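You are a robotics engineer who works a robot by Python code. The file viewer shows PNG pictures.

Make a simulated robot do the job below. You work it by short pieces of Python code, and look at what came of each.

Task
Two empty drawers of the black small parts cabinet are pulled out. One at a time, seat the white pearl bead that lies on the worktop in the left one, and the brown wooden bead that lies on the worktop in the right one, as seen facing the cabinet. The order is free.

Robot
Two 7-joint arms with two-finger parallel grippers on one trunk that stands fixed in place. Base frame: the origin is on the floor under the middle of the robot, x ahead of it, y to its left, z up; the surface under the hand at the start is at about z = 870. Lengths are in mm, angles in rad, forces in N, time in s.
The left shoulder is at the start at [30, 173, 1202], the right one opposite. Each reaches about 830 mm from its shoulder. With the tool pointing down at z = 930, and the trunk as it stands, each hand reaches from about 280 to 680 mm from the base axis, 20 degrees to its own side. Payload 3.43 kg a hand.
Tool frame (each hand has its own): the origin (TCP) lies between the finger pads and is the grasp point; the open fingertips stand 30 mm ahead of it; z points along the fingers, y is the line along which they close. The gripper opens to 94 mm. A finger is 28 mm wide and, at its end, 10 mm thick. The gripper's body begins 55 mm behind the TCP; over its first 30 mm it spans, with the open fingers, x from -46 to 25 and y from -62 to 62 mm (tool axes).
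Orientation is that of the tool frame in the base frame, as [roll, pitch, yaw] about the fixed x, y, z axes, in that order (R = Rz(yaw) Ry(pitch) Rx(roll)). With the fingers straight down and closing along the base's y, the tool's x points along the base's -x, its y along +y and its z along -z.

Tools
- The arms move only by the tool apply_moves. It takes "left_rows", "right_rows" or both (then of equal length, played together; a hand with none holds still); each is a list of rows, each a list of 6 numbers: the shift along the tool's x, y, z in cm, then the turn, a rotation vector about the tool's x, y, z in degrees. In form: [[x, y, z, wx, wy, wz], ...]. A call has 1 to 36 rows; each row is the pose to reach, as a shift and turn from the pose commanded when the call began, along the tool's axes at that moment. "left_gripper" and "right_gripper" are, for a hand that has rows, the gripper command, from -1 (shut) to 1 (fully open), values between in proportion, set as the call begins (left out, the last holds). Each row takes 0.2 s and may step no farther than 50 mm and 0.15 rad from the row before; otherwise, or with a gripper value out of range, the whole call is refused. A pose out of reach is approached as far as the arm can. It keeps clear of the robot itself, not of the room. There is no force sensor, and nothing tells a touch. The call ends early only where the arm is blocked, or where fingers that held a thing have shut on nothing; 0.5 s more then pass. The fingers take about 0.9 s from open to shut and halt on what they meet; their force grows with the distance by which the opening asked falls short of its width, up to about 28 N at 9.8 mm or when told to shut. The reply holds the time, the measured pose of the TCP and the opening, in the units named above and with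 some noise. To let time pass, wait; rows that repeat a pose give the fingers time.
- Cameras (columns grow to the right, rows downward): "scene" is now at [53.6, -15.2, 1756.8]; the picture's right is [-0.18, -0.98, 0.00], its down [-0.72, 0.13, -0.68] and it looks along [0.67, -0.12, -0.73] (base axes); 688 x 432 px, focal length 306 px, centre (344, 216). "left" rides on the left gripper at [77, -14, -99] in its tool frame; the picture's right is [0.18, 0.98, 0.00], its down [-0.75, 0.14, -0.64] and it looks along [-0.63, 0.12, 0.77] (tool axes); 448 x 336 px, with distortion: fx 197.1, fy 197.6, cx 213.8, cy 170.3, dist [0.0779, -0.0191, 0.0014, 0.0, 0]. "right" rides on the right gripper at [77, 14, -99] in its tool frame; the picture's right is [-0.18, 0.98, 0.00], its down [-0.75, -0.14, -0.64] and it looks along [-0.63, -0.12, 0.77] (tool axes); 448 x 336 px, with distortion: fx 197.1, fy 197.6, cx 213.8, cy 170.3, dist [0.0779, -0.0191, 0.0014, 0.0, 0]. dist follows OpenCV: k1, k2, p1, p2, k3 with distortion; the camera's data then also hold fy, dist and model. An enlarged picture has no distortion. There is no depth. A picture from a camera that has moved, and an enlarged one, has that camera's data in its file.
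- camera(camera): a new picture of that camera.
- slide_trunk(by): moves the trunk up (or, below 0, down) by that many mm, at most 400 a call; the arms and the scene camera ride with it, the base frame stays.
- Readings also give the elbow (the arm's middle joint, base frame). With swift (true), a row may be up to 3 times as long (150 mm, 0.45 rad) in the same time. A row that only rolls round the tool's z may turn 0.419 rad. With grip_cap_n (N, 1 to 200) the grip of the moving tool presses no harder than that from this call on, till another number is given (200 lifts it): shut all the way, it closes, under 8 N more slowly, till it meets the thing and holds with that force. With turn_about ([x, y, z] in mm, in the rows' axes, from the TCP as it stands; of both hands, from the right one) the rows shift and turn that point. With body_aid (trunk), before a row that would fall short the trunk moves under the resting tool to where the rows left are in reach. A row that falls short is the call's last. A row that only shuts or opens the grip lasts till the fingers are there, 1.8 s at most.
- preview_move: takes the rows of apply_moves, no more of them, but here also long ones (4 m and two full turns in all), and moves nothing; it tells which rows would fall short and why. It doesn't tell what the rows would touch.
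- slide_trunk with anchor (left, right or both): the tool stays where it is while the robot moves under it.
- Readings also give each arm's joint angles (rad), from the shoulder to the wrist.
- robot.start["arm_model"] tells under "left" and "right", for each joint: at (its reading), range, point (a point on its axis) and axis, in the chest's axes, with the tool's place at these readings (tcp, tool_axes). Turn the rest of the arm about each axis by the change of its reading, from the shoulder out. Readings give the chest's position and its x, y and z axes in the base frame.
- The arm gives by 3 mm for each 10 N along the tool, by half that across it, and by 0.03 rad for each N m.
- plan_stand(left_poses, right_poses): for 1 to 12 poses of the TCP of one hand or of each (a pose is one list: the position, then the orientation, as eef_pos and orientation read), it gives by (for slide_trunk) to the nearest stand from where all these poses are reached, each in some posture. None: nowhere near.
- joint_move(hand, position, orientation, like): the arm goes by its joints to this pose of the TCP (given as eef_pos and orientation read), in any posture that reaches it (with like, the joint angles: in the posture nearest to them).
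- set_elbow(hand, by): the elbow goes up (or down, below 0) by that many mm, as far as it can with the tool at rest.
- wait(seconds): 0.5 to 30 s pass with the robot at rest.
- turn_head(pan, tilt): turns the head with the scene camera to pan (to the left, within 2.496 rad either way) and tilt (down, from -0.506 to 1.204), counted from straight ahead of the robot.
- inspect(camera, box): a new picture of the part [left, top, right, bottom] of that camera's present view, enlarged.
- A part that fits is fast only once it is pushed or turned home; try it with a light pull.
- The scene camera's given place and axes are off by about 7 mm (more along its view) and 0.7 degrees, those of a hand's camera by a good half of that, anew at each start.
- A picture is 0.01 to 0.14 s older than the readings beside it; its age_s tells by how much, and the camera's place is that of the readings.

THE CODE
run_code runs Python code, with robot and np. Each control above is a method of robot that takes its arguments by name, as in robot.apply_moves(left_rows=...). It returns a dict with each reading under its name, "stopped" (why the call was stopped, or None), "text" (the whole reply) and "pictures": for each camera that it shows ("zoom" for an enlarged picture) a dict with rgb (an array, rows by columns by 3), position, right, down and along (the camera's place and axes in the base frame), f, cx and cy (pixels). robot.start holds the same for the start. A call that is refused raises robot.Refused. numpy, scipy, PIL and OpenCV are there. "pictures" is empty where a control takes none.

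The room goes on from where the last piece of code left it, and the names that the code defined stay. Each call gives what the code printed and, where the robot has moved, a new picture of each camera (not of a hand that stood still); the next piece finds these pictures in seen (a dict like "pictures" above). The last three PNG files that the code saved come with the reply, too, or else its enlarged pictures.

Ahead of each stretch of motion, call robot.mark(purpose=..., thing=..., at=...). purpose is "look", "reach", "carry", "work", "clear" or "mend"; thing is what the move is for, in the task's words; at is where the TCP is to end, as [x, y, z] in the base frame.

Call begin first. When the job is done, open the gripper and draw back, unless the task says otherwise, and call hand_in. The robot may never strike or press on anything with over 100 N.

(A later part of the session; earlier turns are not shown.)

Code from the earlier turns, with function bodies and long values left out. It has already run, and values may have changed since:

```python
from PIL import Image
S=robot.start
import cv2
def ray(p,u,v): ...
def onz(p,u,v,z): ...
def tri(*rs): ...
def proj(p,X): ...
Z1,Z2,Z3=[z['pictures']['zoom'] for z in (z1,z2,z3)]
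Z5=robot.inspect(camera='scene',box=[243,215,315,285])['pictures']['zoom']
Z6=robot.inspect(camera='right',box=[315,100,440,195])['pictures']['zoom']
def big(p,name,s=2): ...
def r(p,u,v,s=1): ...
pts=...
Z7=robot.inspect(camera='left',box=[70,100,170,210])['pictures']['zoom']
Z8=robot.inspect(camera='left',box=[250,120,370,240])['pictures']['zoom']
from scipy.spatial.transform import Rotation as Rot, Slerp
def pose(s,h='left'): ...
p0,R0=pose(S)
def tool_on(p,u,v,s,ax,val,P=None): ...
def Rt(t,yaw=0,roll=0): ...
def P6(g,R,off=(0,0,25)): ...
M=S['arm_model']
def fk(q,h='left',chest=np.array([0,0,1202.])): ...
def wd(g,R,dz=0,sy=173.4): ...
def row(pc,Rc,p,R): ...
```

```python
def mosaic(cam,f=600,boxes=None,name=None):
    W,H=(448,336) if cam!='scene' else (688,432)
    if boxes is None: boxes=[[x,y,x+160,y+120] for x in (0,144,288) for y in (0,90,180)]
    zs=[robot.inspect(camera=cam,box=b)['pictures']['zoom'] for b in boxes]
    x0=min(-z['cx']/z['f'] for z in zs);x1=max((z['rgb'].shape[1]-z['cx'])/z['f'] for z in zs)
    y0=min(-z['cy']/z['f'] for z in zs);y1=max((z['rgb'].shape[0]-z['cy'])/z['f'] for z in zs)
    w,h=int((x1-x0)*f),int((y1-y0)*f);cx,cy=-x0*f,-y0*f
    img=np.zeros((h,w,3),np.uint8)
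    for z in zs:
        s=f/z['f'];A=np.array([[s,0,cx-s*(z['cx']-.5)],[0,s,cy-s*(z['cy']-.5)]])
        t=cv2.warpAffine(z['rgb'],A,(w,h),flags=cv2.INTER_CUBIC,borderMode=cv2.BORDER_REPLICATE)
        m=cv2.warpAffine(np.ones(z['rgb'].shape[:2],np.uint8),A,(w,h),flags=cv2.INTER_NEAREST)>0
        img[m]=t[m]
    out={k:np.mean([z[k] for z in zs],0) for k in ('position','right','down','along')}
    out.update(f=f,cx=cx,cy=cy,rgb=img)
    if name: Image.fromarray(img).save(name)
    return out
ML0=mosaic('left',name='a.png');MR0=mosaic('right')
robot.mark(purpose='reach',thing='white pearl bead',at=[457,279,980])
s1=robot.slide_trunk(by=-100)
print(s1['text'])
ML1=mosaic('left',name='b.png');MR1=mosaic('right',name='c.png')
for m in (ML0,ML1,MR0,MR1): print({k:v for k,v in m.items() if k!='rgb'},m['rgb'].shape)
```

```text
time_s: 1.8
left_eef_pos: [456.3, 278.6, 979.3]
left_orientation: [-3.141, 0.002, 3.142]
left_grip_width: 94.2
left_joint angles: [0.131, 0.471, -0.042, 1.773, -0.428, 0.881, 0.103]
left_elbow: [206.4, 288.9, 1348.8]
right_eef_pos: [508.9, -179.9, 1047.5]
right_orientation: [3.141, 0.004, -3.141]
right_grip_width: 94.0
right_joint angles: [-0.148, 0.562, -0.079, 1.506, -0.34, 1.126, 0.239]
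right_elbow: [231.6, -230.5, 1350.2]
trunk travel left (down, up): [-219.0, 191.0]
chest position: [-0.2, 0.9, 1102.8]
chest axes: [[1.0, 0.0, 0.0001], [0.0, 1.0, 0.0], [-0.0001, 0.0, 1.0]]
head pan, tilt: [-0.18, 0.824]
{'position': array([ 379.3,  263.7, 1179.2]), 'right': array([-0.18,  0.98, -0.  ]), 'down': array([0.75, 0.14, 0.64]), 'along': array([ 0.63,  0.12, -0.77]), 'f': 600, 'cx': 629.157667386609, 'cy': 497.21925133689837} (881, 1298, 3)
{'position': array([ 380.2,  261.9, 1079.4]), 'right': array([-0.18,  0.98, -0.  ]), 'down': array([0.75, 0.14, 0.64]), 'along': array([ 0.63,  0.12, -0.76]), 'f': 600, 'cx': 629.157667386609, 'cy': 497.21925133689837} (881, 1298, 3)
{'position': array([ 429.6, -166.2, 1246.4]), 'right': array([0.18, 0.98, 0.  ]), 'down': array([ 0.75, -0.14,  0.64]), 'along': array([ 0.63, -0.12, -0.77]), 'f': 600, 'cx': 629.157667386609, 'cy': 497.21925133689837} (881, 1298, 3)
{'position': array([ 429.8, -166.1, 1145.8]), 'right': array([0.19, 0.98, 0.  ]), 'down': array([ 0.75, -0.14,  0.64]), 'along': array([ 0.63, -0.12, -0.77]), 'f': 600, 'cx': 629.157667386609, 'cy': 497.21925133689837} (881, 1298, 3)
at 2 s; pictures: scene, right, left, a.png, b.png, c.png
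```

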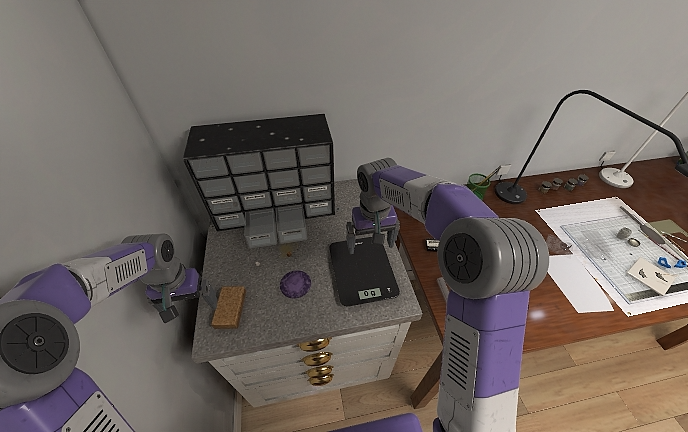

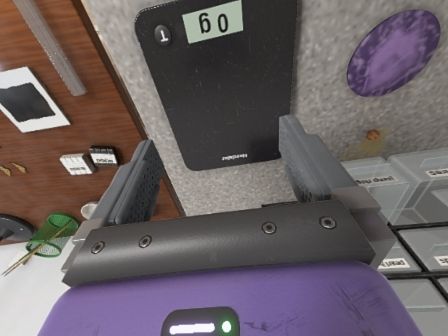

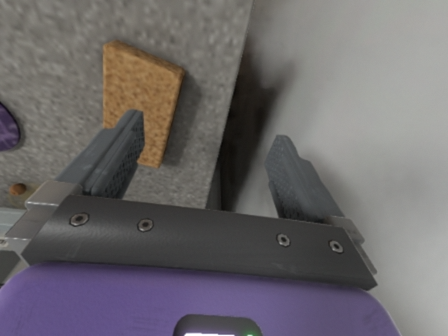

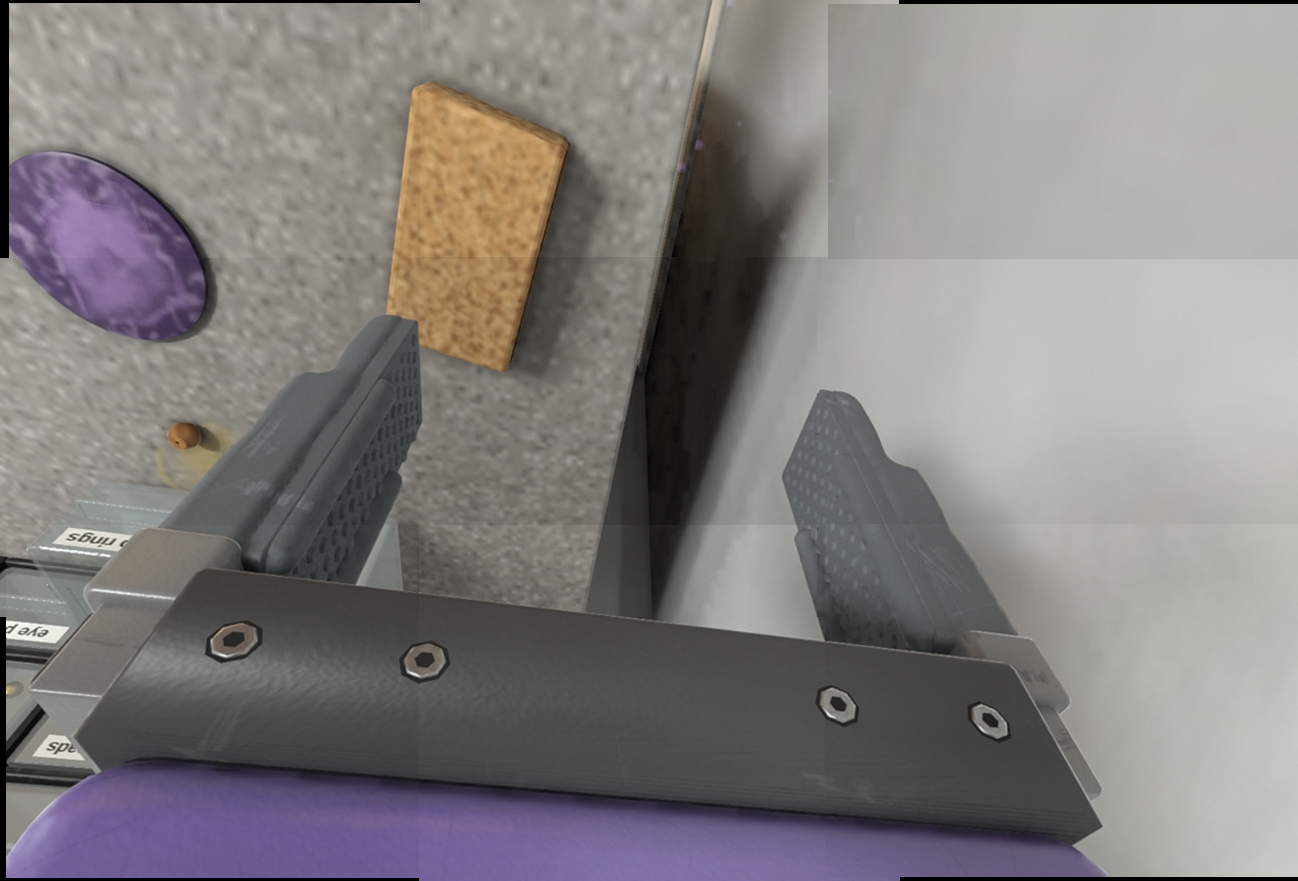

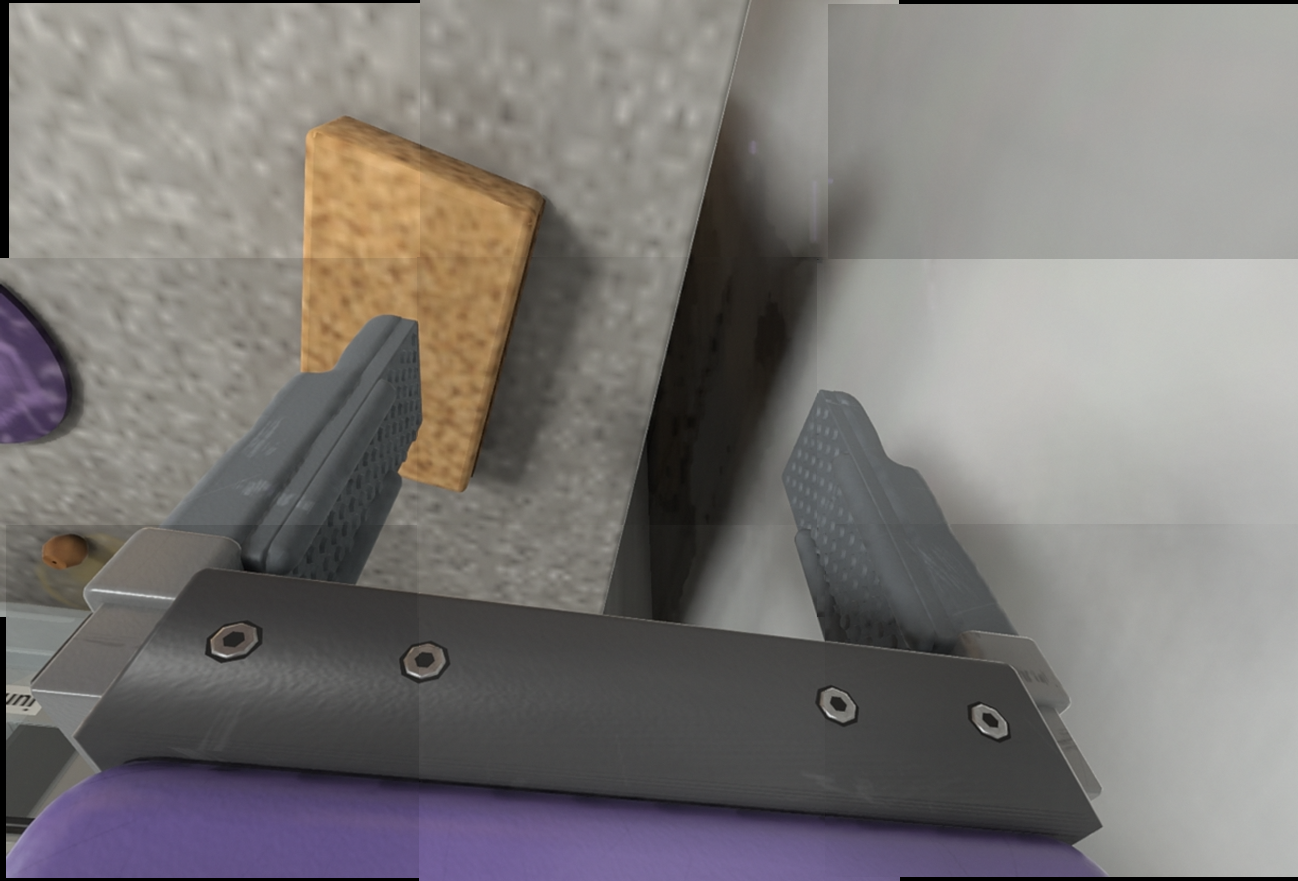

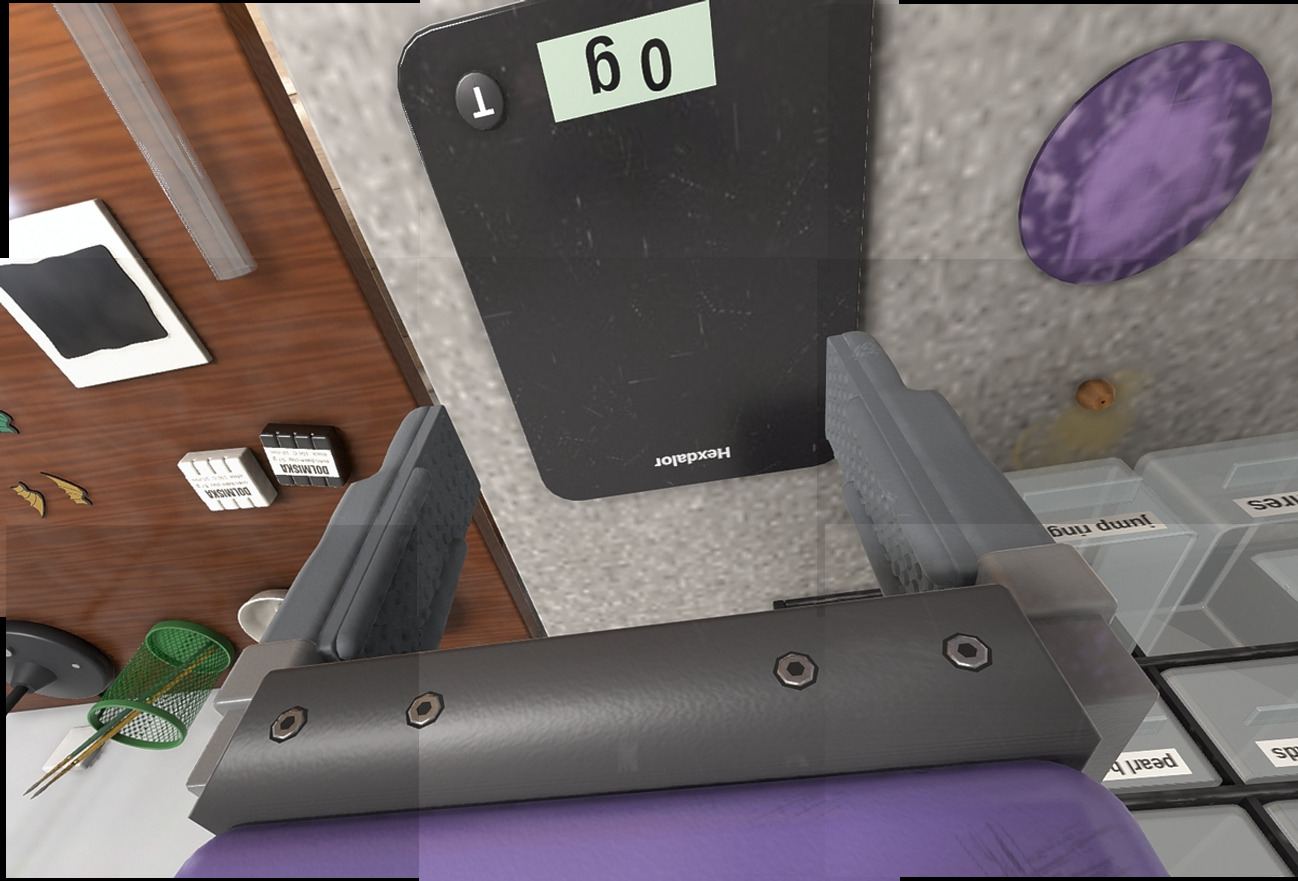

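```python
from scipy.optimize import least_squares
c=robot.camera(camera='left');print(c.keys(),c['text'],c['pictures']['left']['position'])
c=robot.camera(camera='left');print(c['pictures']['left']['position'])
def camT(m,s,h):
    p,R=pose(s,h);return R.T@(m['position']-p),R.T@np.array([m['right'],m['down'],m['along']]).T
np.set_printoptions(precision=4,suppress=True)
for m,s,h in ((ML0,S,'left'),(ML1,s1,'left'),(MR0,S,'right'),(MR1,s1,'right')): print(*camT(m,s,h),sep='\n')
np.set_printoptions(precision=2,suppress=True)
def fit(m,s,h,tips,screws):
    t0,C0=camT(m,s,h)
    def pj(x,X):
        Y=(Rot.from_rotvec(np.radians(x[3:6])).as_matrix()@C0).T@(np.array(X)-t0-x[:3]);return np.array([m['cx'],m['cy']])+m['f']*Y[:2]/Y[2]
    def res(x):
        w,y,z=x[6:9];o=[]
        for (sx,sy),uv in tips.items(): o+=list((pj(x,[sx*w,sy*y,z])-uv)/1.5)
        for yy,uv in zip((-x[9],-x[10],x[10],x[9]),screws): o+=list((pj(x,[x[11],yy,x[12]])-uv)/1.)
        return o+list(x[:3]/2.5)+list(x[3:6]/.3)+[(w-13.7)/.5,(y-47.3)/.6,(z-29.7)/.5,(x[11]-25)/2]
    f=least_squares(res,[0]*6+[14,47,30,45,25,25,-65]);print(h,f.x,f.cost);return f.x
xl=fit(ML0,S,'left',{(1,-1):(419,320),(-1,-1):(423,419),(1,1):(821,389),(-1,1):(782,477)},[(234,640),(425,660),(837,705),(989,720)])
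xr=fit(MR1,s1,'right',{(1,-1):(443,404),(-1,-1):(481,489),(1,1):(827,336),(-1,1):(825,435)},[(289,723),(425,709),(796,669),(967,651)])
```

```text
dict_keys(['stopped', 'text', 'taken', 'pictures']) taken [ 380.2  261.9 1079.4]
[ 380.2  261.9 1079.4]
[ 77.4062 -15.2276 -99.691 ]
[[ 0.1827 -0.754  -0.6309]
 [ 0.9832  0.14    0.1174]
 [-0.0002 -0.6419  0.7668]]
[  75.9064  -16.7284 -100.2421]
[[ 0.1836 -0.753  -0.6319]
 [ 0.983   0.1402  0.1185]
 [-0.0006 -0.6429  0.766 ]]
[ 77.0919  14.205  -99.946 ]
[[-0.1846 -0.7556 -0.6285]
 [ 0.9828 -0.1416 -0.1186]
 [ 0.0007 -0.6396  0.7687]]
[ 78.698   13.9053 -98.6074]
[[-0.1856 -0.7557 -0.6282]
 [ 0.9826 -0.1423 -0.1191]
 [ 0.0006 -0.6393  0.7689]]
left [ -0.06   3.98   0.75   0.1   -0.08  -0.03  13.56  47.63  29.67  40.46
  22.17  22.63 -62.97] 4.071071503036873
right [  2.31  -0.08  -1.34   0.12   0.05   0.24  13.82  46.82  29.75  37.65
  20.67  24.68 -63.05] 2.138363167168871
at 2 s; pictures: none, as the robot has not moved
```

```python
from scipy.interpolate import CubicSpline, PchipInterpolator
cmd=[np.array([456.7,278.6,979.0]),np.diag([-1.,1,-1])]
OFF=np.array([0,0,25.])
def go(ps,Rs,grip=None,**kw):
    rows=[row(cmd[0],cmd[1],p,R) for p,R in zip(ps,Rs)]
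    if grip is not None: kw['left_gripper']=float(grip)
    s=robot.apply_moves(left_rows=rows,**kw)
    cmd[0],cmd[1]=np.array(ps[-1],float),Rs[-1]
    print(s['text']);print('stopped',s['stopped'],'cmd',cmd[0])
    return s
def line(p,R,n):
    sl=Slerp([0,1],Rot.from_matrix([cmd[1],R]));u=(1-np.cos(np.pi*np.arange(1,n+1)/n))/2
    return [cmd[0]+(np.array(p)-cmd[0])*a for a in u],[sl(a).as_matrix() for a in u]
def gv(w): return -1+2*w/94
Rw=Rt(6)
pre=np.array([607,140,922.])-Rw@OFF
robot.mark(purpose='reach',thing='white pearl bead',at=[float(v) for v in pre])
s2=go(*line(pre,Rw,9),grip=gv(40))
ML2=mosaic('left',name='a.png')
ZL2=robot.inspect(camera='left',box=[150,80,280,180])['pictures']['zoom'];big(ZL2,'b.png',3)
```

```text
time_s: 3.9
left_eef_pos: [604.6, 138.5, 946.3]
left_orientation: [-3.139, 0.103, -3.14]
left_grip_width: 40.6
left_joint angles: [-0.094, 0.949, -0.012, 1.171, -0.417, 0.986, 0.297]
left_elbow: [313.1, 202.6, 1260.4]
right_eef_pos: [508.2, -179.7, 1045.9]
right_orientation: [3.141, 0.002, -3.141]
right_grip_width: 94.0
right_joint angles: [-0.148, 0.564, -0.079, 1.508, -0.342, 1.126, 0.239]
right_elbow: [231.6, -230.5, 1350.2]
left joints allow a turn about the tool's z of: [3.491, -3.316]
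trunk travel left (down, up): [-219.0, 191.0]
chest position: [-0.0, 0.8, 1102.7]
chest axes: [[1.0, 0.0, -0.0001], [0.0, 1.0, 0.0001], [0.0001, -0.0001, 1.0]]
head pan, tilt: [-0.18, 0.824]
stopped None cmd [604.39 140.   946.86]
at 4 s; pictures: scene, left, a.png, b.png
```

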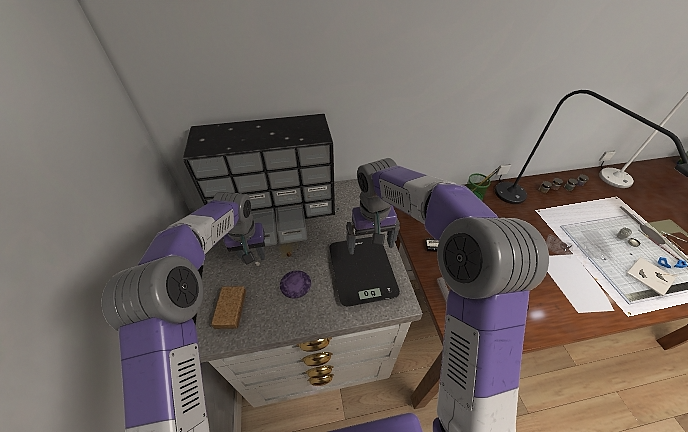

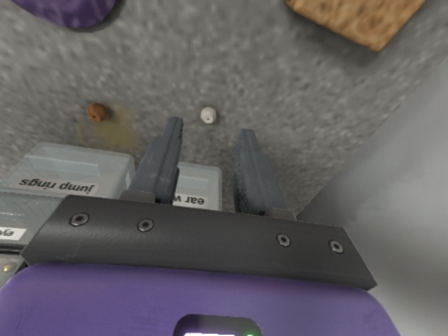

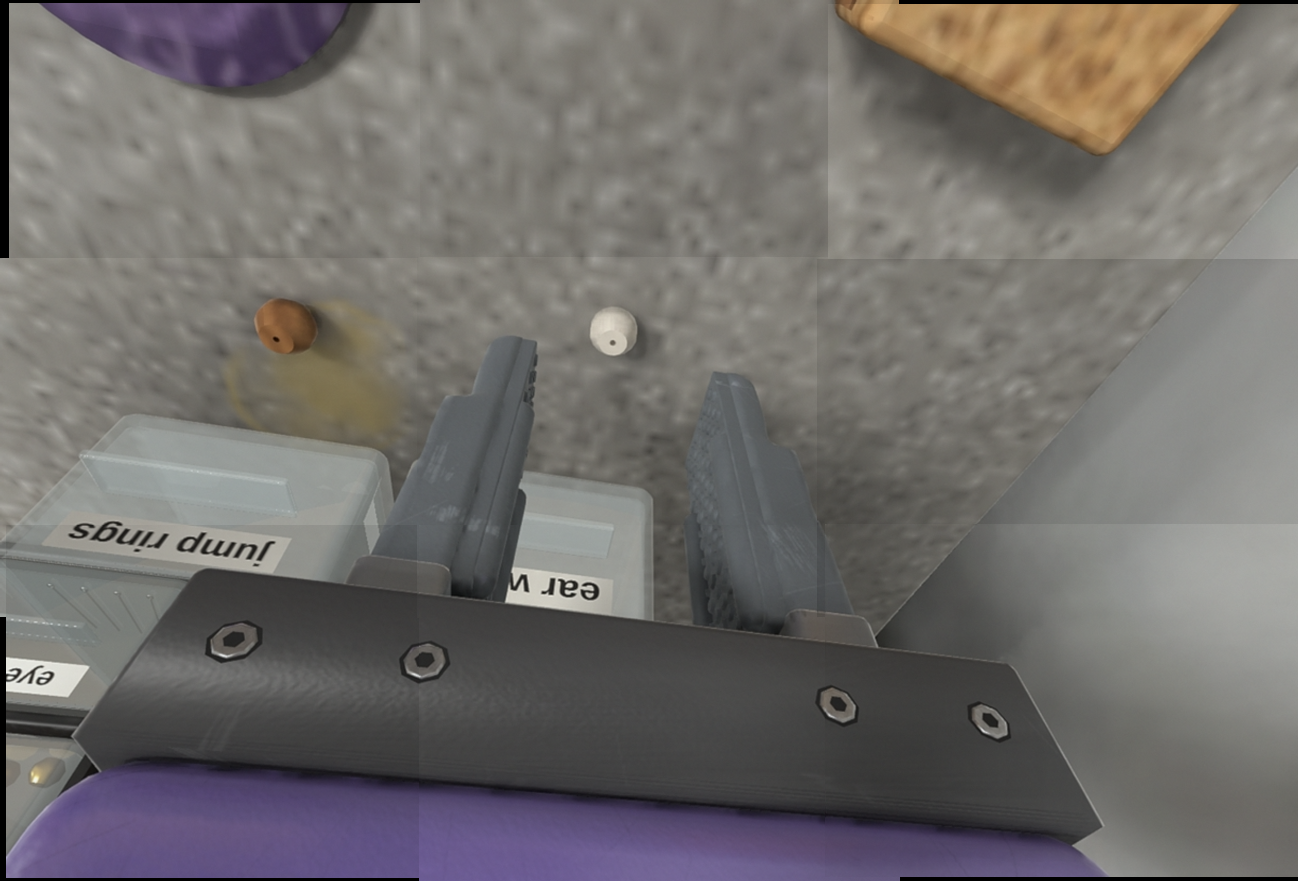

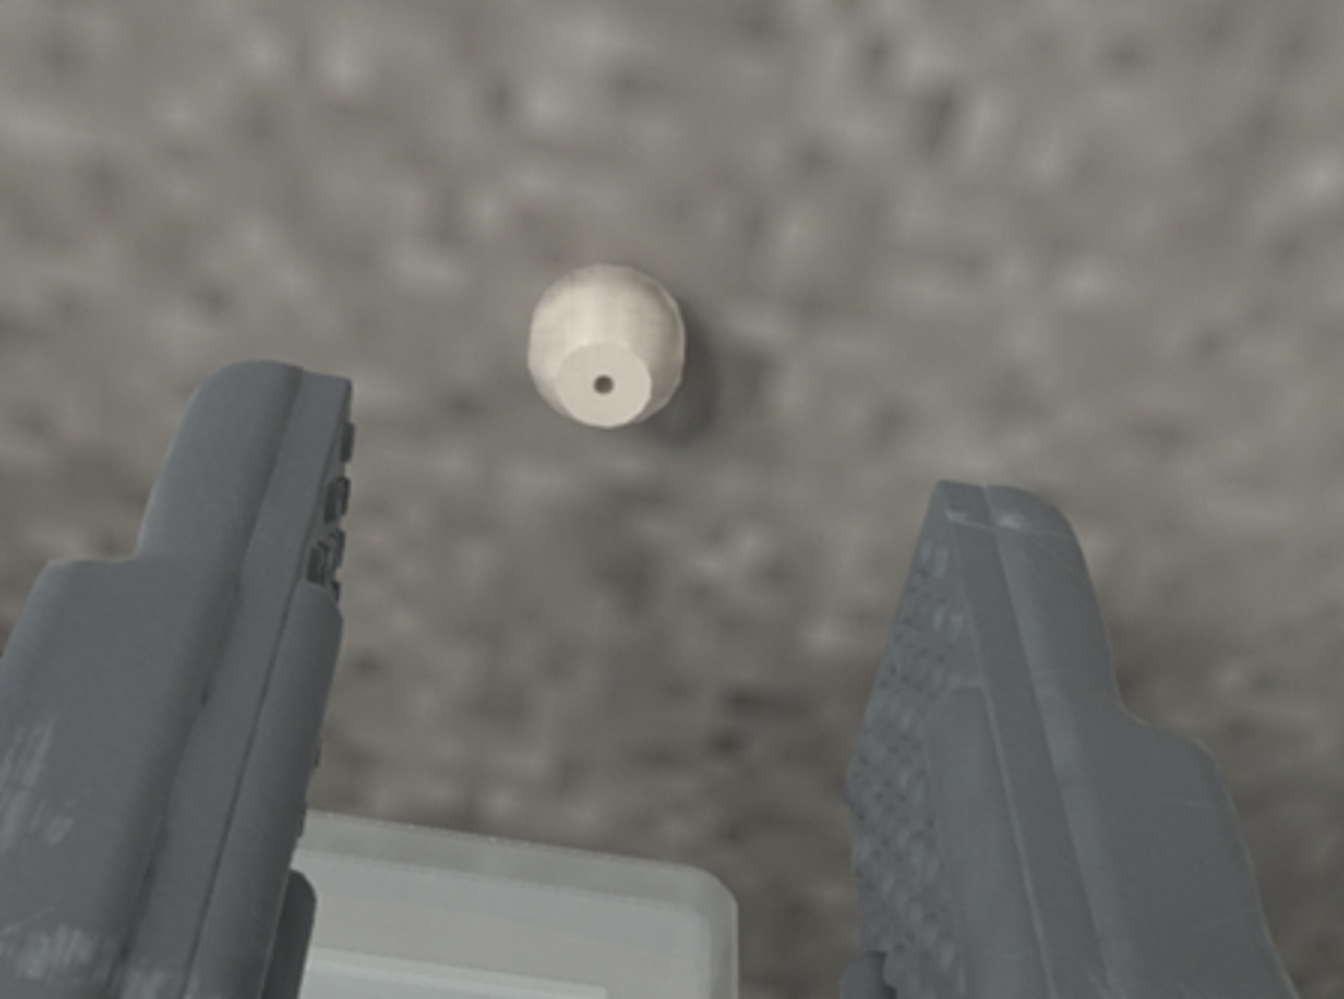

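```python
tL,CL=camT(ML0,S,'left');tL=tL+xl[:3];CL=Rot.from_rotvec(np.radians(xl[3:6])).as_matrix()@CL
tR,CR=camT(MR1,s1,'right');tR=tR+xr[:3];CR=Rot.from_rotvec(np.radians(xr[3:6])).as_matrix()@CR
def best(m,s,h='left',pc=None):
    p,R=pose(s,h);nom=np.array([77,-14 if h=='left' else 14,-99.])
    l=[p,m['position']-R@nom]
    if pc is not None: l.append(np.array(pc))
    return np.mean(l,0),R
def cal(m,s,h='left',pc=None):
    p,R=best(m,s,h,pc);t,C=(tL,CL) if h=='left' else (tR,CR);o=dict(m);A=R@C
    o.update(position=p+R@t,right=A[:,0],down=A[:,1],along=A[:,2],P=(p,R));return o
L0=cal(ML0,S,pc=[456.7,278.6,1079]);L1=cal(ML1,s1,pc=[456.7,278.6,979]);L2=cal(ML2,s2,pc=cmd[0])
Q0=cal(MR0,S,'right',[508,-179.7,1146.8]);Q1=cal(MR1,s1,'right',[508,-179.7,1046.8])
print(L2['P'][0],ML2['position']-L2['P'][1]@np.array([77,-14,-99.]))
print('brown L',tri(ray(L0,184,435),ray(L1,65,551),ray(L2,286,325.5)))
print('brown all',tri(ray(L0,184,435),ray(L1,65,551),ray(L2,286,325.5),ray(Q1,1095,394),r(cal(Z6,S,'right'),324,94,3)))
print('brown hole',tri(ray(L0,177.5,442),ray(L1,54,562),ray(L2,276,339.5),ray(Q1,1102,402)))
print('white',tri(ray(L2,613.5,330.5),ray(cal(Z3,S,'right'),364,81.5)))
def ortho(p,z,xr,yr,res=.5):
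    xs=np.arange(*xr,res);ys=np.arange(*yr,res);X,Y=np.meshgrid(xs,ys,indexing='ij')
    P=np.stack([X,Y,np.full_like(X,z)],-1)-p['position'];d=P@p['along']
    return cv2.remap(p['rgb'],(p['cx']+p['f']*(P@p['right'])/d).astype('f4'),(p['cy']+p['f']*(P@p['down'])/d).astype('f4'),cv2.INTER_LINEAR)
def hp(a):
    g=a.astype('f4').mean(2);return cv2.GaussianBlur(g,(0,0),1.5)-cv2.GaussianBlur(g,(0,0),10)
def patch(A,B,x,y,z=870,h=18):
    a=hp(ortho(A,z,(x-h,x+h),(y-h,y+h)));b=hp(ortho(B,z,(x-h-12,x+h+12),(y-h-12,y+h+12)))
    c=cv2.matchTemplate(b,a,cv2.TM_CCOEFF_NORMED);i,j=np.unravel_index(c.argmax(),c.shape)
    Xa=np.array([x,y,z]);Xb=Xa+[i*.5-12,j*.5-12,0];n=lambda v:v/np.linalg.norm(v)
    return round(float(c.max()),2),Xb-Xa,tri((A['position'],n(Xa-A['position'])),(B['position'],n(Xb-B['position'])))
for nm,B,xy in (('L0',L0,(580,110)),('L0',L0,(570,130)),('L0',L0,(598,50)),('L0',L0,(610,240)),('L1',L1,(600,250)),('L1',L1,(595,70)),('Q0',Q0,(590,100)),('Q0',Q0,(600,0)),('Q1',Q1,(595,60)),('Q1',Q1,(600,0))):
    print(nm,xy,*patch(L2,B,*xy))
print('jump label TL',tri(ray(L2,274,573),ray(Q1,1168,528)),'BL',tri(ray(L2,291,538),ray(Q1,1149,507)))
print('jump label TR',tri(ray(L2,43,545),ray(L0,52,547)),'BR',tri(ray(L2,70,513),ray(L0,68,528)))
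c6=cal(Z6,S,'right')
print('ear label TL',tri(ray(L2,610,613),r(c6,1134,357,3)),'BL',tri(ray(L2,612,578),r(c6,1081,320,3)))
```

```text
[604.68 138.56 947.22] [605.05 137.18 948.51]
brown L (array([629.27,  39.21, 876.95]), [0.4, 0.3, 0.1])
brown all (array([627.48,  39.6 , 876.87]), [1.8, 1.1, 1.4, 1.7, 2.7])
brown hole (array([629.02,  39.12, 883.55]), [1.0, 0.5, 0.8, 2.2])
white (array([609.09, 136.11, 877.05]), [1.9, 1.9])
L0 (580, 110) 0.21 [-3. -9.  0.] (array([571.64, 109.73, 883.77]), [3.5, 3.5])
L0 (570, 130) 0.21 [7. 3. 0.] (array([572.59, 132.04, 871.59]), [3.6, 3.6])
L0 (598, 50) 0.97 [0.5 0.  0. ] (array([597.65,  50.59, 871.01]), [0.2, 0.2])
L0 (610, 240) 0.97 [0.5 0.5 0. ] (array([610.5 , 240.42, 869.59]), [0.2, 0.2])
L1 (600, 250) 0.98 [-0.5  0.   0. ] (array([599.98, 250.04, 869.75]), [0.2, 0.2])
L1 (595, 70) 0.91 [-0.5  0.   0. ] (array([595.03,  69.75, 869.63]), [0.2, 0.2])
Q0 (590, 100) 0.94 [-4.  -0.5  0. ] (array([588.04, 100.09, 869.91]), [1.8, 1.8])
Q0 (600, 0) 0.97 [-4.  0.  0.] (array([598.04,   0.44, 869.89]), [1.8, 1.8])
Q1 (595, 60) 0.94 [-3.  -1.5  0. ] (array([594.2 ,  59.85, 868.75]), [1.3, 1.3])
Q1 (600, 0) 0.96 [-3.5 -1.5  0. ] (array([599.05,  -0.38, 868.64]), [1.5, 1.5])
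jump label TL (array([669.75,  51.2 , 935.76]), [1.6, 1.6]) BL (array([668.81,  50.78, 922.54]), [2.4, 2.4])
jump label TR (array([692.73, -27.37, 922.75]), [0.2, 0.2]) BR (array([671.37,  -9.06, 924.99]), [0.2, 0.2])
ear label TL (array([665.73, 146.49, 938.06]), [1.6, 1.6]) BL (array([665.57, 146.65, 925.71]), [1.4, 1.4])
at 4 s; pictures: none, as the robot has not moved
```

```python
Wb=onz(L2,613.5,330.5,876);Bb=onz(L2,286,325.5,876.8);print(Wb,Bb, 47.5/600*((Wb-L2['position'])@L2['along']))
cmd[0]=L2['P'][0].copy()
Rw=Rt(3)
pg=Wb-Rw@np.array([4,0,26.])
robot.mark(purpose='reach',thing='white pearl bead',at=[float(v) for v in pg])
s3=go(*line(pg,Rw,6))
ML3=mosaic('left',name='a.png');L3=cal(ML3,s3,pc=cmd[0])
ZL3=robot.inspect(camera='left',box=[150,90,280,190])['pictures']['zoom'];big(ZL3,'b.png',2)
print(L3['P'][0],proj(L3,Wb),proj(L3,Bb))
```

```text
[611.89 136.42 876.  ] [629.21  39.14 876.8 ] 14.290547306061281
time_s: 5.5
left_eef_pos: [614.0, 138.3, 901.6]
left_orientation: [-3.141, 0.053, 3.141]
left_grip_width: 40.6
left_joint angles: [-0.065, 1.091, -0.01, 1.031, -0.403, 1.023, 0.264]
left_elbow: [328.4, 198.7, 1219.6]
right_eef_pos: [508.1, -179.6, 1045.9]
right_orientation: [3.141, 0.002, -3.141]
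right_grip_width: 94.0
right_joint angles: [-0.148, 0.564, -0.079, 1.508, -0.342, 1.126, 0.239]
right_elbow: [231.6, -230.5, 1350.2]
left joints allow a turn about the tool's z of: [3.491, -3.316]
trunk travel left (down, up): [-219.0, 191.0]
chest position: [-0.1, 0.9, 1102.7]
chest axes: [[1.0, 0.0, 0.0], [0.0, 1.0, 0.0], [0.0, 0.0, 1.0]]
head pan, tilt: [-0.18, 0.824]
stopped None cmd [614.52 136.42 902.17]
[614.35 137.3  902.09] [616.43 399.05] [202.22 395.64]
at 5 s; pictures: scene, left, a.png, b.png
```

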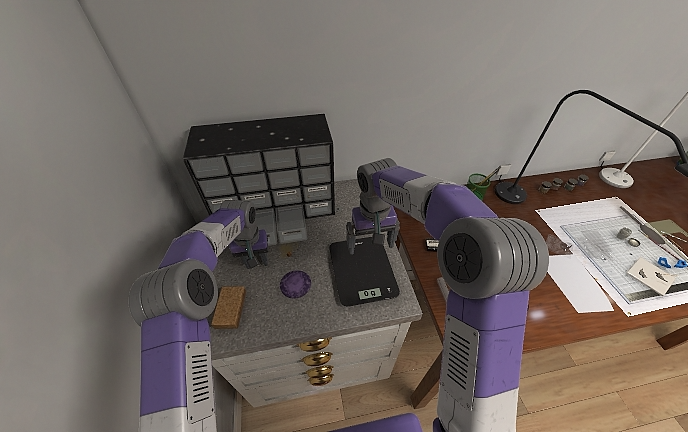

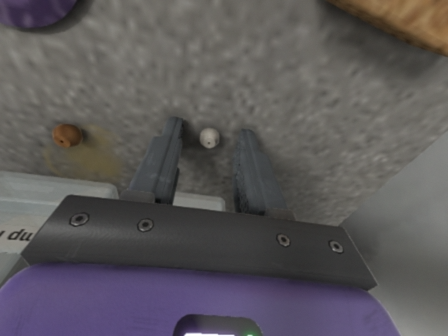

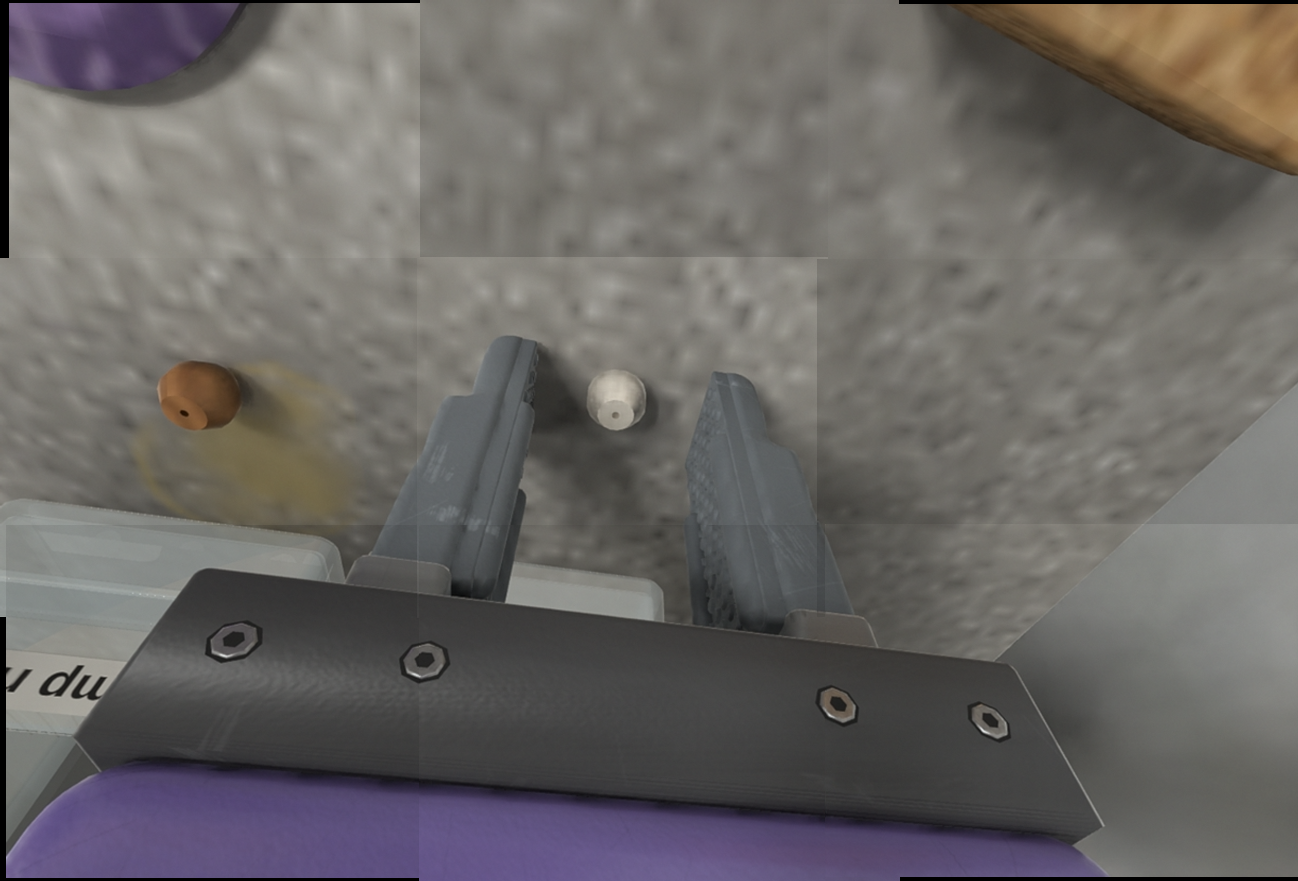

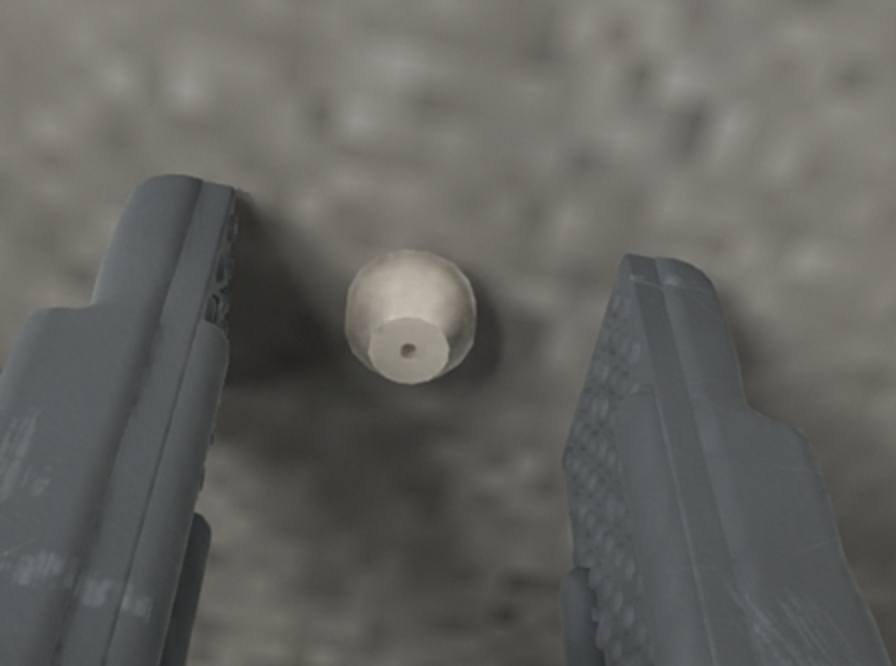

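```python
robot.mark(purpose='reach',thing='white pearl bead',at=[float(v) for v in cmd[0]])
s4=go([cmd[0]],[cmd[1]],grip=-1,grip_cap_n=9)
ZL4=robot.inspect(camera='left',box=[150,90,280,190])['pictures']['zoom'];big(ZL4,'a.png',2)
ZS=robot.inspect(camera='scene',box=[215,150,345,265])['pictures']['zoom'];big(ZS,'b.png',2)
Image.fromarray(MR0['rgb'][250:880,700:]).resize((1196,1260),Image.BICUBIC).save('c.png')
```

```text
time_s: 7.8
left_eef_pos: [614.0, 138.5, 901.5]
left_orientation: [-3.141, 0.053, 3.141]
left_grip_width: 13.0
left_joint angles: [-0.065, 1.091, -0.01, 1.031, -0.403, 1.023, 0.265]
left_elbow: [328.4, 198.7, 1219.6]
right_eef_pos: [508.1, -179.6, 1045.9]
right_orientation: [3.141, 0.002, -3.141]
right_grip_width: 94.0
right_joint angles: [-0.148, 0.564, -0.079, 1.508, -0.342, 1.126, 0.239]
right_elbow: [231.6, -230.5, 1350.2]
left joints allow a turn about the tool's z of: [3.491, -3.316]
trunk travel left (down, up): [-219.0, 191.0]
chest position: [-0.1, 0.9, 1102.7]
chest axes: [[1.0, 0.0, 0.0], [0.0, 1.0, 0.0], [0.0, 0.0, 1.0]]
head pan, tilt: [-0.18, 0.824]
stopped None cmd [614.52 136.42 902.17]
at 8 s; pictures: scene, left, a.png, b.png, c.png
```

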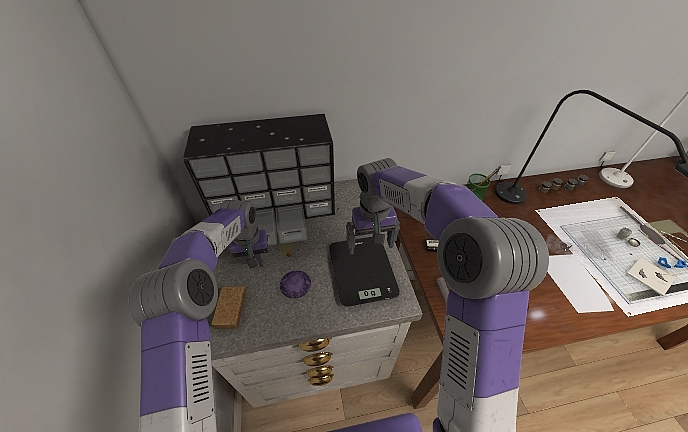

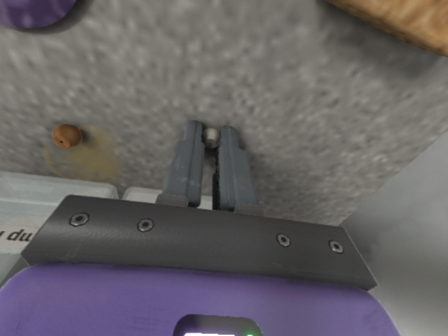

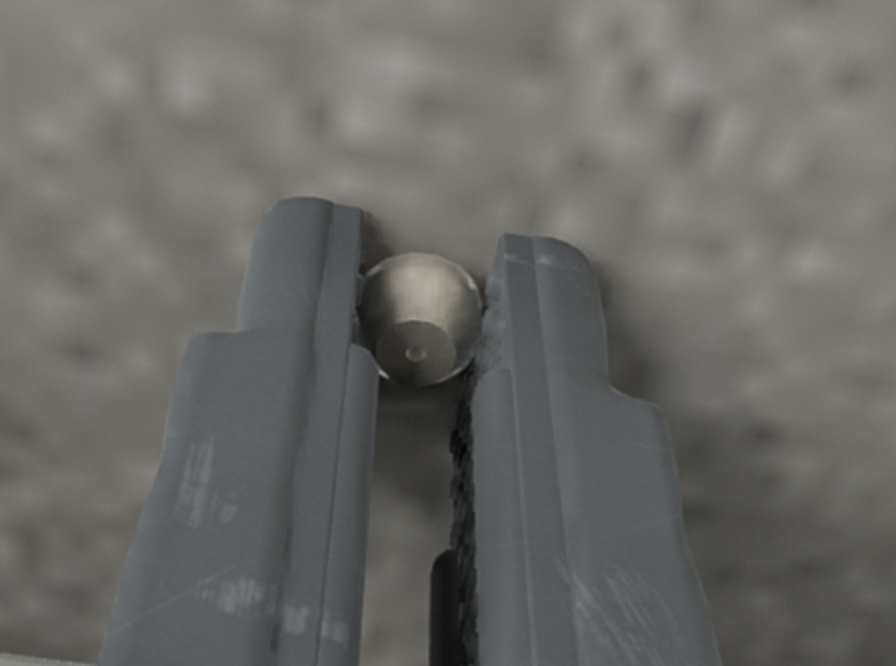

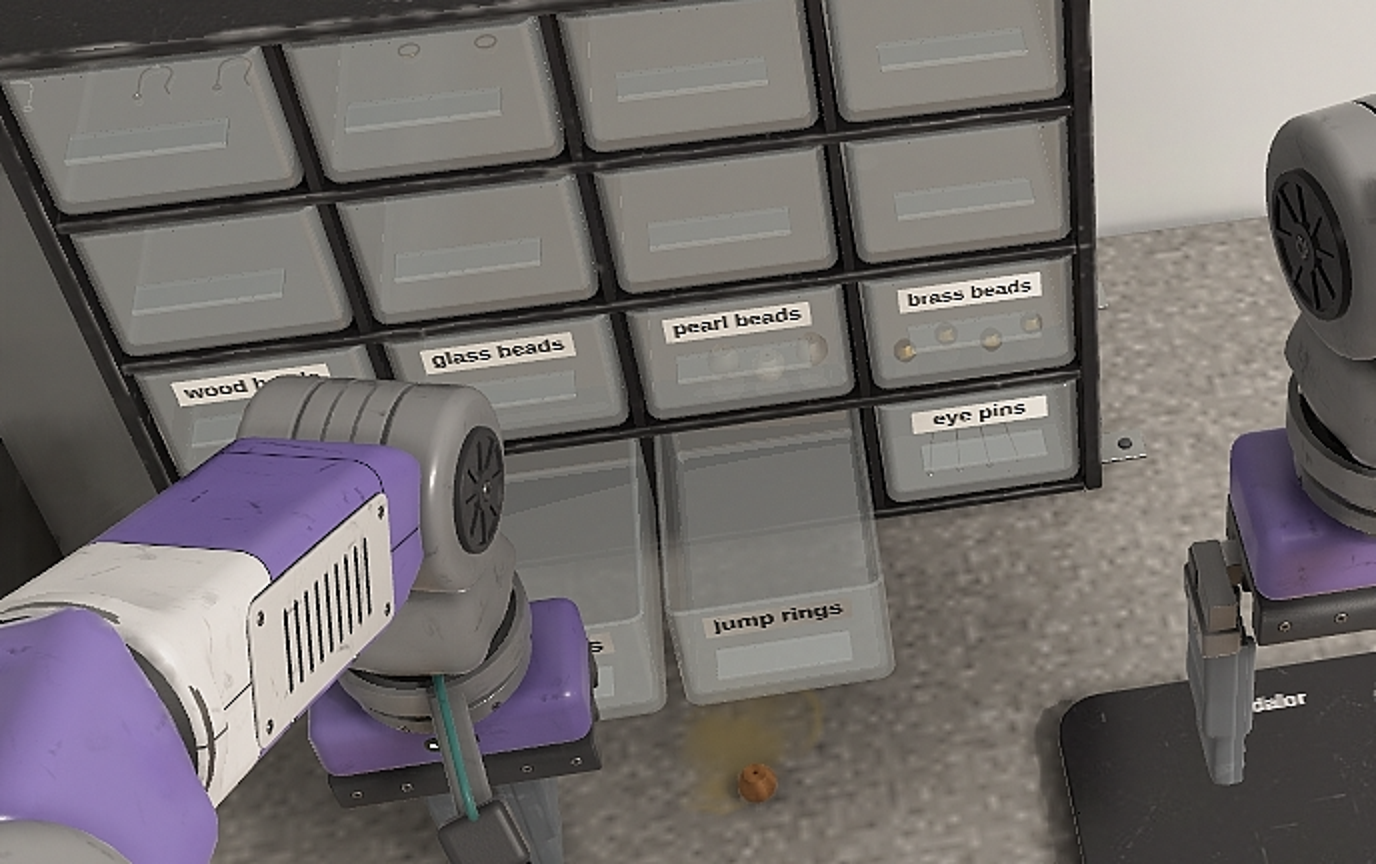

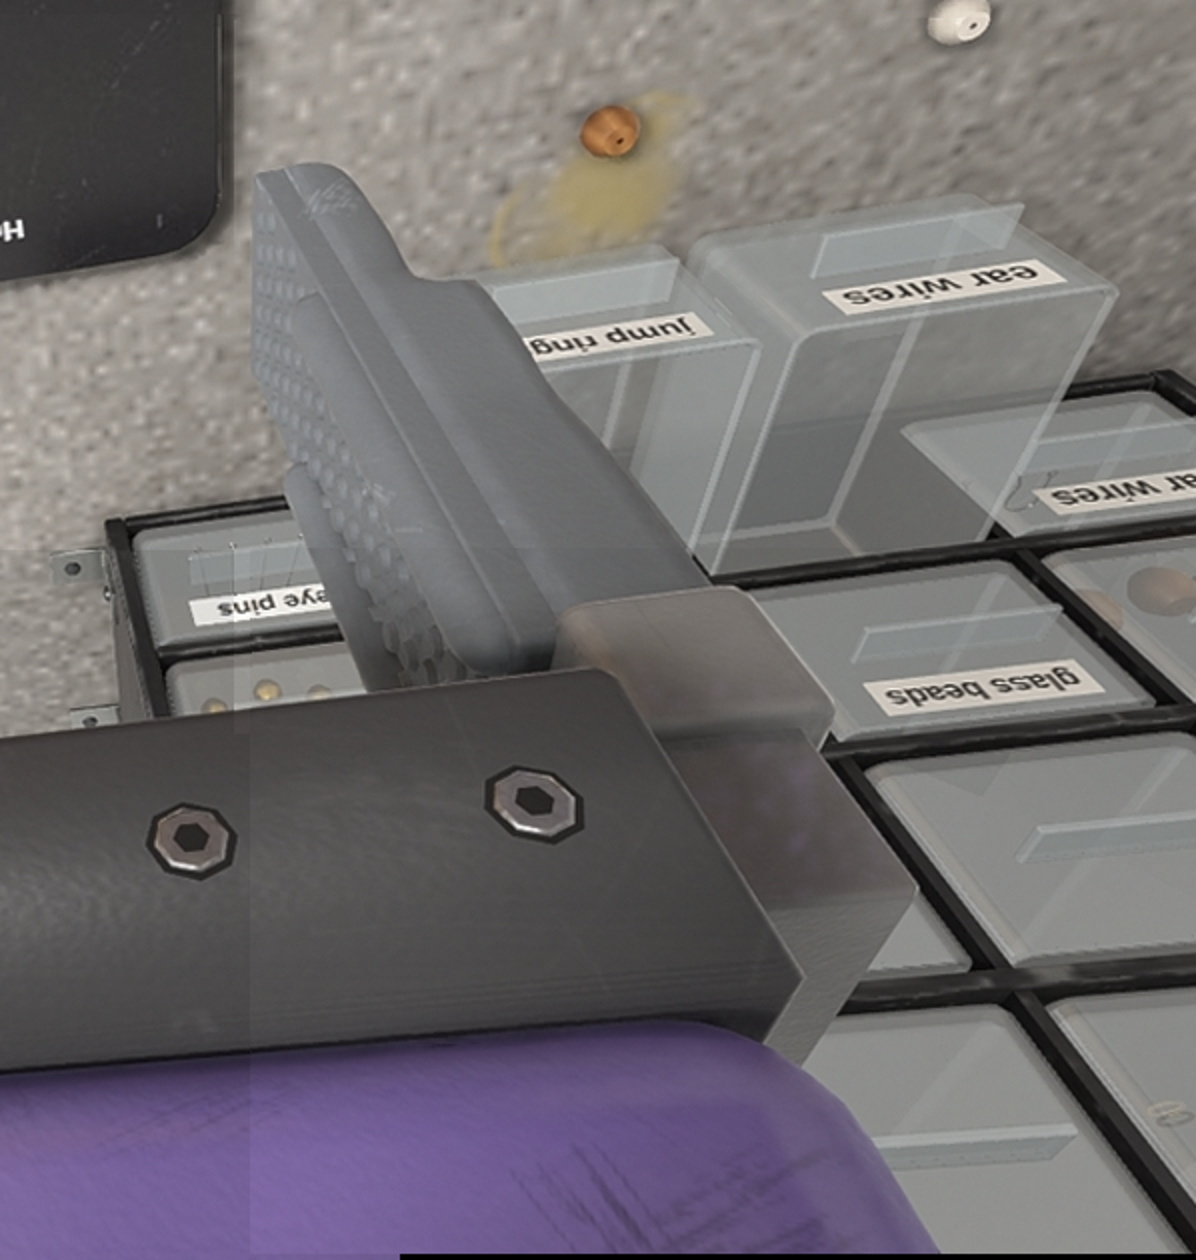

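```python
c3=cal(Z3,S,'right',[508,-179.7,1146.8]);c6=cal(Z6,S,'right',[508,-179.7,1146.8])
views={'L0':(L0,1,'L0'),'L1':(L1,1,'L1'),'L2':(L2,1,'L2'),'L3':(L3,1,'L3'),'Q1':(Q1,1,'Q1'),'Z6':(c6,3,'Q0'),'Z3':(c3,1,'Q0'),'Z5':(Z5,2,'S0'),'ZS':(ZS,2,'S1')}
qc=dict(Q0);qc['cx']-=700;qc['cy']-=250;views['QC']=(qc,2,'Q0')
obs={'brown':dict(L0=(184,435),L1=(65,551),L2=(286,325.5),L3=(200,395.5),Q1=(1095,394),Z6=(324,94),Z5=(860,699),ZS=(757,783)),
'white':dict(L2=(613.5,330.5),L3=(616.5,400),Z3=(364,81.5),Z5=(498,816)),
'earTL':dict(L2=(610,613),Z6=(1134,357),Z5=(406,510)),'earBL':dict(L2=(612,578),Z6=(1081,320),Z5=(417,538)),
'earTR':dict(Z6=(744,417),Z5=(637,476),Q1=(1252,516)),'earBR':dict(Z6=(698,378),Z5=(644,505),Q1=(1233,497)),
'jTL':dict(L2=(274,573),Q1=(1168,528),Z6=(509,453),Z5=(779,454),ZS=(704,615)),'jBL':dict(L2=(291,538),Q1=(1149,507),Z6=(471,413),Z5=(786,480),ZS=(709,639)),
'jTR':dict(L2=(43,545),Z5=(1003,419),ZS=(851,595)),'jBR':dict(L2=(70,513),L0=(68,528),Z5=(1006,447),ZS=(855,619)),
'gTL':dict(Z5=(348,46),QC=(1107,690),ZS=(419,351)),'gTR':dict(Z5=(578,16),QC=(888,714),ZS=(572,332)),'gBL':dict(Z5=(356,78),QC=(1074,660),ZS=(428,374)),'gBR':dict(Z5=(583,48),QC=(863,684),ZS=(577,356)),
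'eTR':dict(Z5=(1300,93),QC=(198,627),ZS=(1046,394)),'eBR':dict(Z5=(1302,122),QC=(189,600),ZS=(1047,417)),
'eTL':dict(Z5=(1094,121),L0=(57,651),ZS=(912,411),L2=(69,699)),'eBL':dict(Z5=(1097,150),L0=(70,627),ZS=(914,434),L2=(86,666)),
'g handle tip L':dict(Z5=(376,138),QC=(1061,606)),'g handle tip R':dict(Z5=(583,109),QC=(867,629)),
'L rim FL':dict(Z5=(352,500),Z6=(1225,372)),'L rim FR':dict(Z5=(688,452),Z6=(660,450)),'L rim BR':dict(Z5=(673,168),Z6=(510,875)),'L rim BL':dict(Z5=(352,211),Z6=(982,815)),
'R rim FL':dict(Z5=(724,445),Z6=(592,465),Q1=(1197,533),ZS=(668,613)),
'L bot FL':dict(Z5=(402,632),Z6=(965,203),L2=(648,490)),'R bot FL':dict(Z5=(757,573),Z6=(413,294),L2=(384,451),Q1=(1122,459),ZS=(689,705)),'R bot FR':dict(Z5=(1066,524),L2=(127,415),ZS=(892,677))}
def BA(views,obs):
    groups=sorted({v[2] for v in views.values()});names=list(obs)
    def adj(k,x):
        p,s,g=views[k];d=x[6*groups.index(g):][:6];R=Rot.from_rotvec(np.radians(d[3:])).as_matrix();o=dict(p)
        o.update(position=p['position']+d[:3],right=R@p['right'],down=R@p['down'],along=R@p['along']);return o
    X0=[tri(*[r(views[k][0],*uv,views[k][1]) for k,uv in obs[n].items()])[0] for n in names];G=6*len(groups)
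    def res(x):
        c={k:adj(k,x) for k in views};o=[]
        for i,n in enumerate(names):
            w=4 if 'rim' in n or 'bot' in n else 1.5
            for k,uv in obs[n].items(): o+=list((proj(c[k],x[G+3*i:][:3])*views[k][1]-uv)/w)
        for j,g in enumerate(groups):
            a,b={'L':(.7,.1),'Q':(3,.4),'S':(7,.7)}[g[0]];o+=list(x[6*j:6*j+3]/a)+list(x[6*j+3:6*j+6]/b)
        return o
    f=least_squares(res,np.r_[np.zeros(G),np.ravel(X0)],loss='soft_l1');print('cost',f.cost,len(f.fun))
    return {k:adj(k,f.x) for k in views},{n:f.x[G+3*i:][:3] for i,n in enumerate(names)},{g:f.x[6*j:][:6] for j,g in enumerate(groups)}
C,X,D=BA(views,obs)
for k,v in {**D,**X}.items(): print(k,v)
```

```text
cost 22.229766607895968 236
L0 [-0.16 -0.17 -0.1  -0.    0.02 -0.07]
L1 [ 0.08  0.    0.1  -0.01 -0.01  0.01]
L2 [-0.17  0.05  0.04  0.02 -0.    0.01]
L3 [ 0.1   0.14 -0.19  0.    0.    0.03]
Q0 [ 2.6   0.07  1.65 -0.09 -0.14  0.08]
Q1 [ 0.76  0.05  1.79  0.08 -0.2  -0.06]
S0 [ 0.9  -2.24  0.53 -0.33  0.33 -0.52]
S1 [-1.66 -0.92 -1.33 -0.34  0.15 -0.62]
brown [628.69  39.65 877.72]
white [611.34 136.48 876.9 ]
earTL [669.95 147.98 936.79]
earBL [669.39 147.8  924.89]
earTR [670.43  88.48 936.52]
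earBR [670.38  88.68 923.54]
jTL [670.64  51.24 936.81]
jBL [670.17  51.07 924.33]
jTR [670.99  -8.39 936.94]
jBR [669.79  -8.19 925.63]
gTL [ 770.21  149.14 1009.3 ]
gTR [ 770.19   88.78 1009.23]
gBL [770.59 149.41 996.38]
gBR [770.48  89.43 996.35]
eTR [ 768.87 -104.22  939.6 ]
eBR [ 770.83 -104.5   923.95]
eTL [770.73 -44.78 938.23]
eBL [769.12 -44.83 925.99]
g handle tip L [755.98 146.1  987.37]
g handle tip R [756.48  91.57 987.09]
L rim FL [674.02 161.62 939.1 ]
L rim FR [672.94  74.54 939.28]
L rim BR [771.71  73.74 941.48]
L rim BL [775.52 162.99 937.83]
R rim FL [675.1   65.16 937.81]
L bot FL [672.63 160.56 879.18]
R bot FL [673.87  64.38 878.89]
R bot FR [674.46 -21.14 878.8 ]
at 8 s; pictures: none, as the robot has not moved
```

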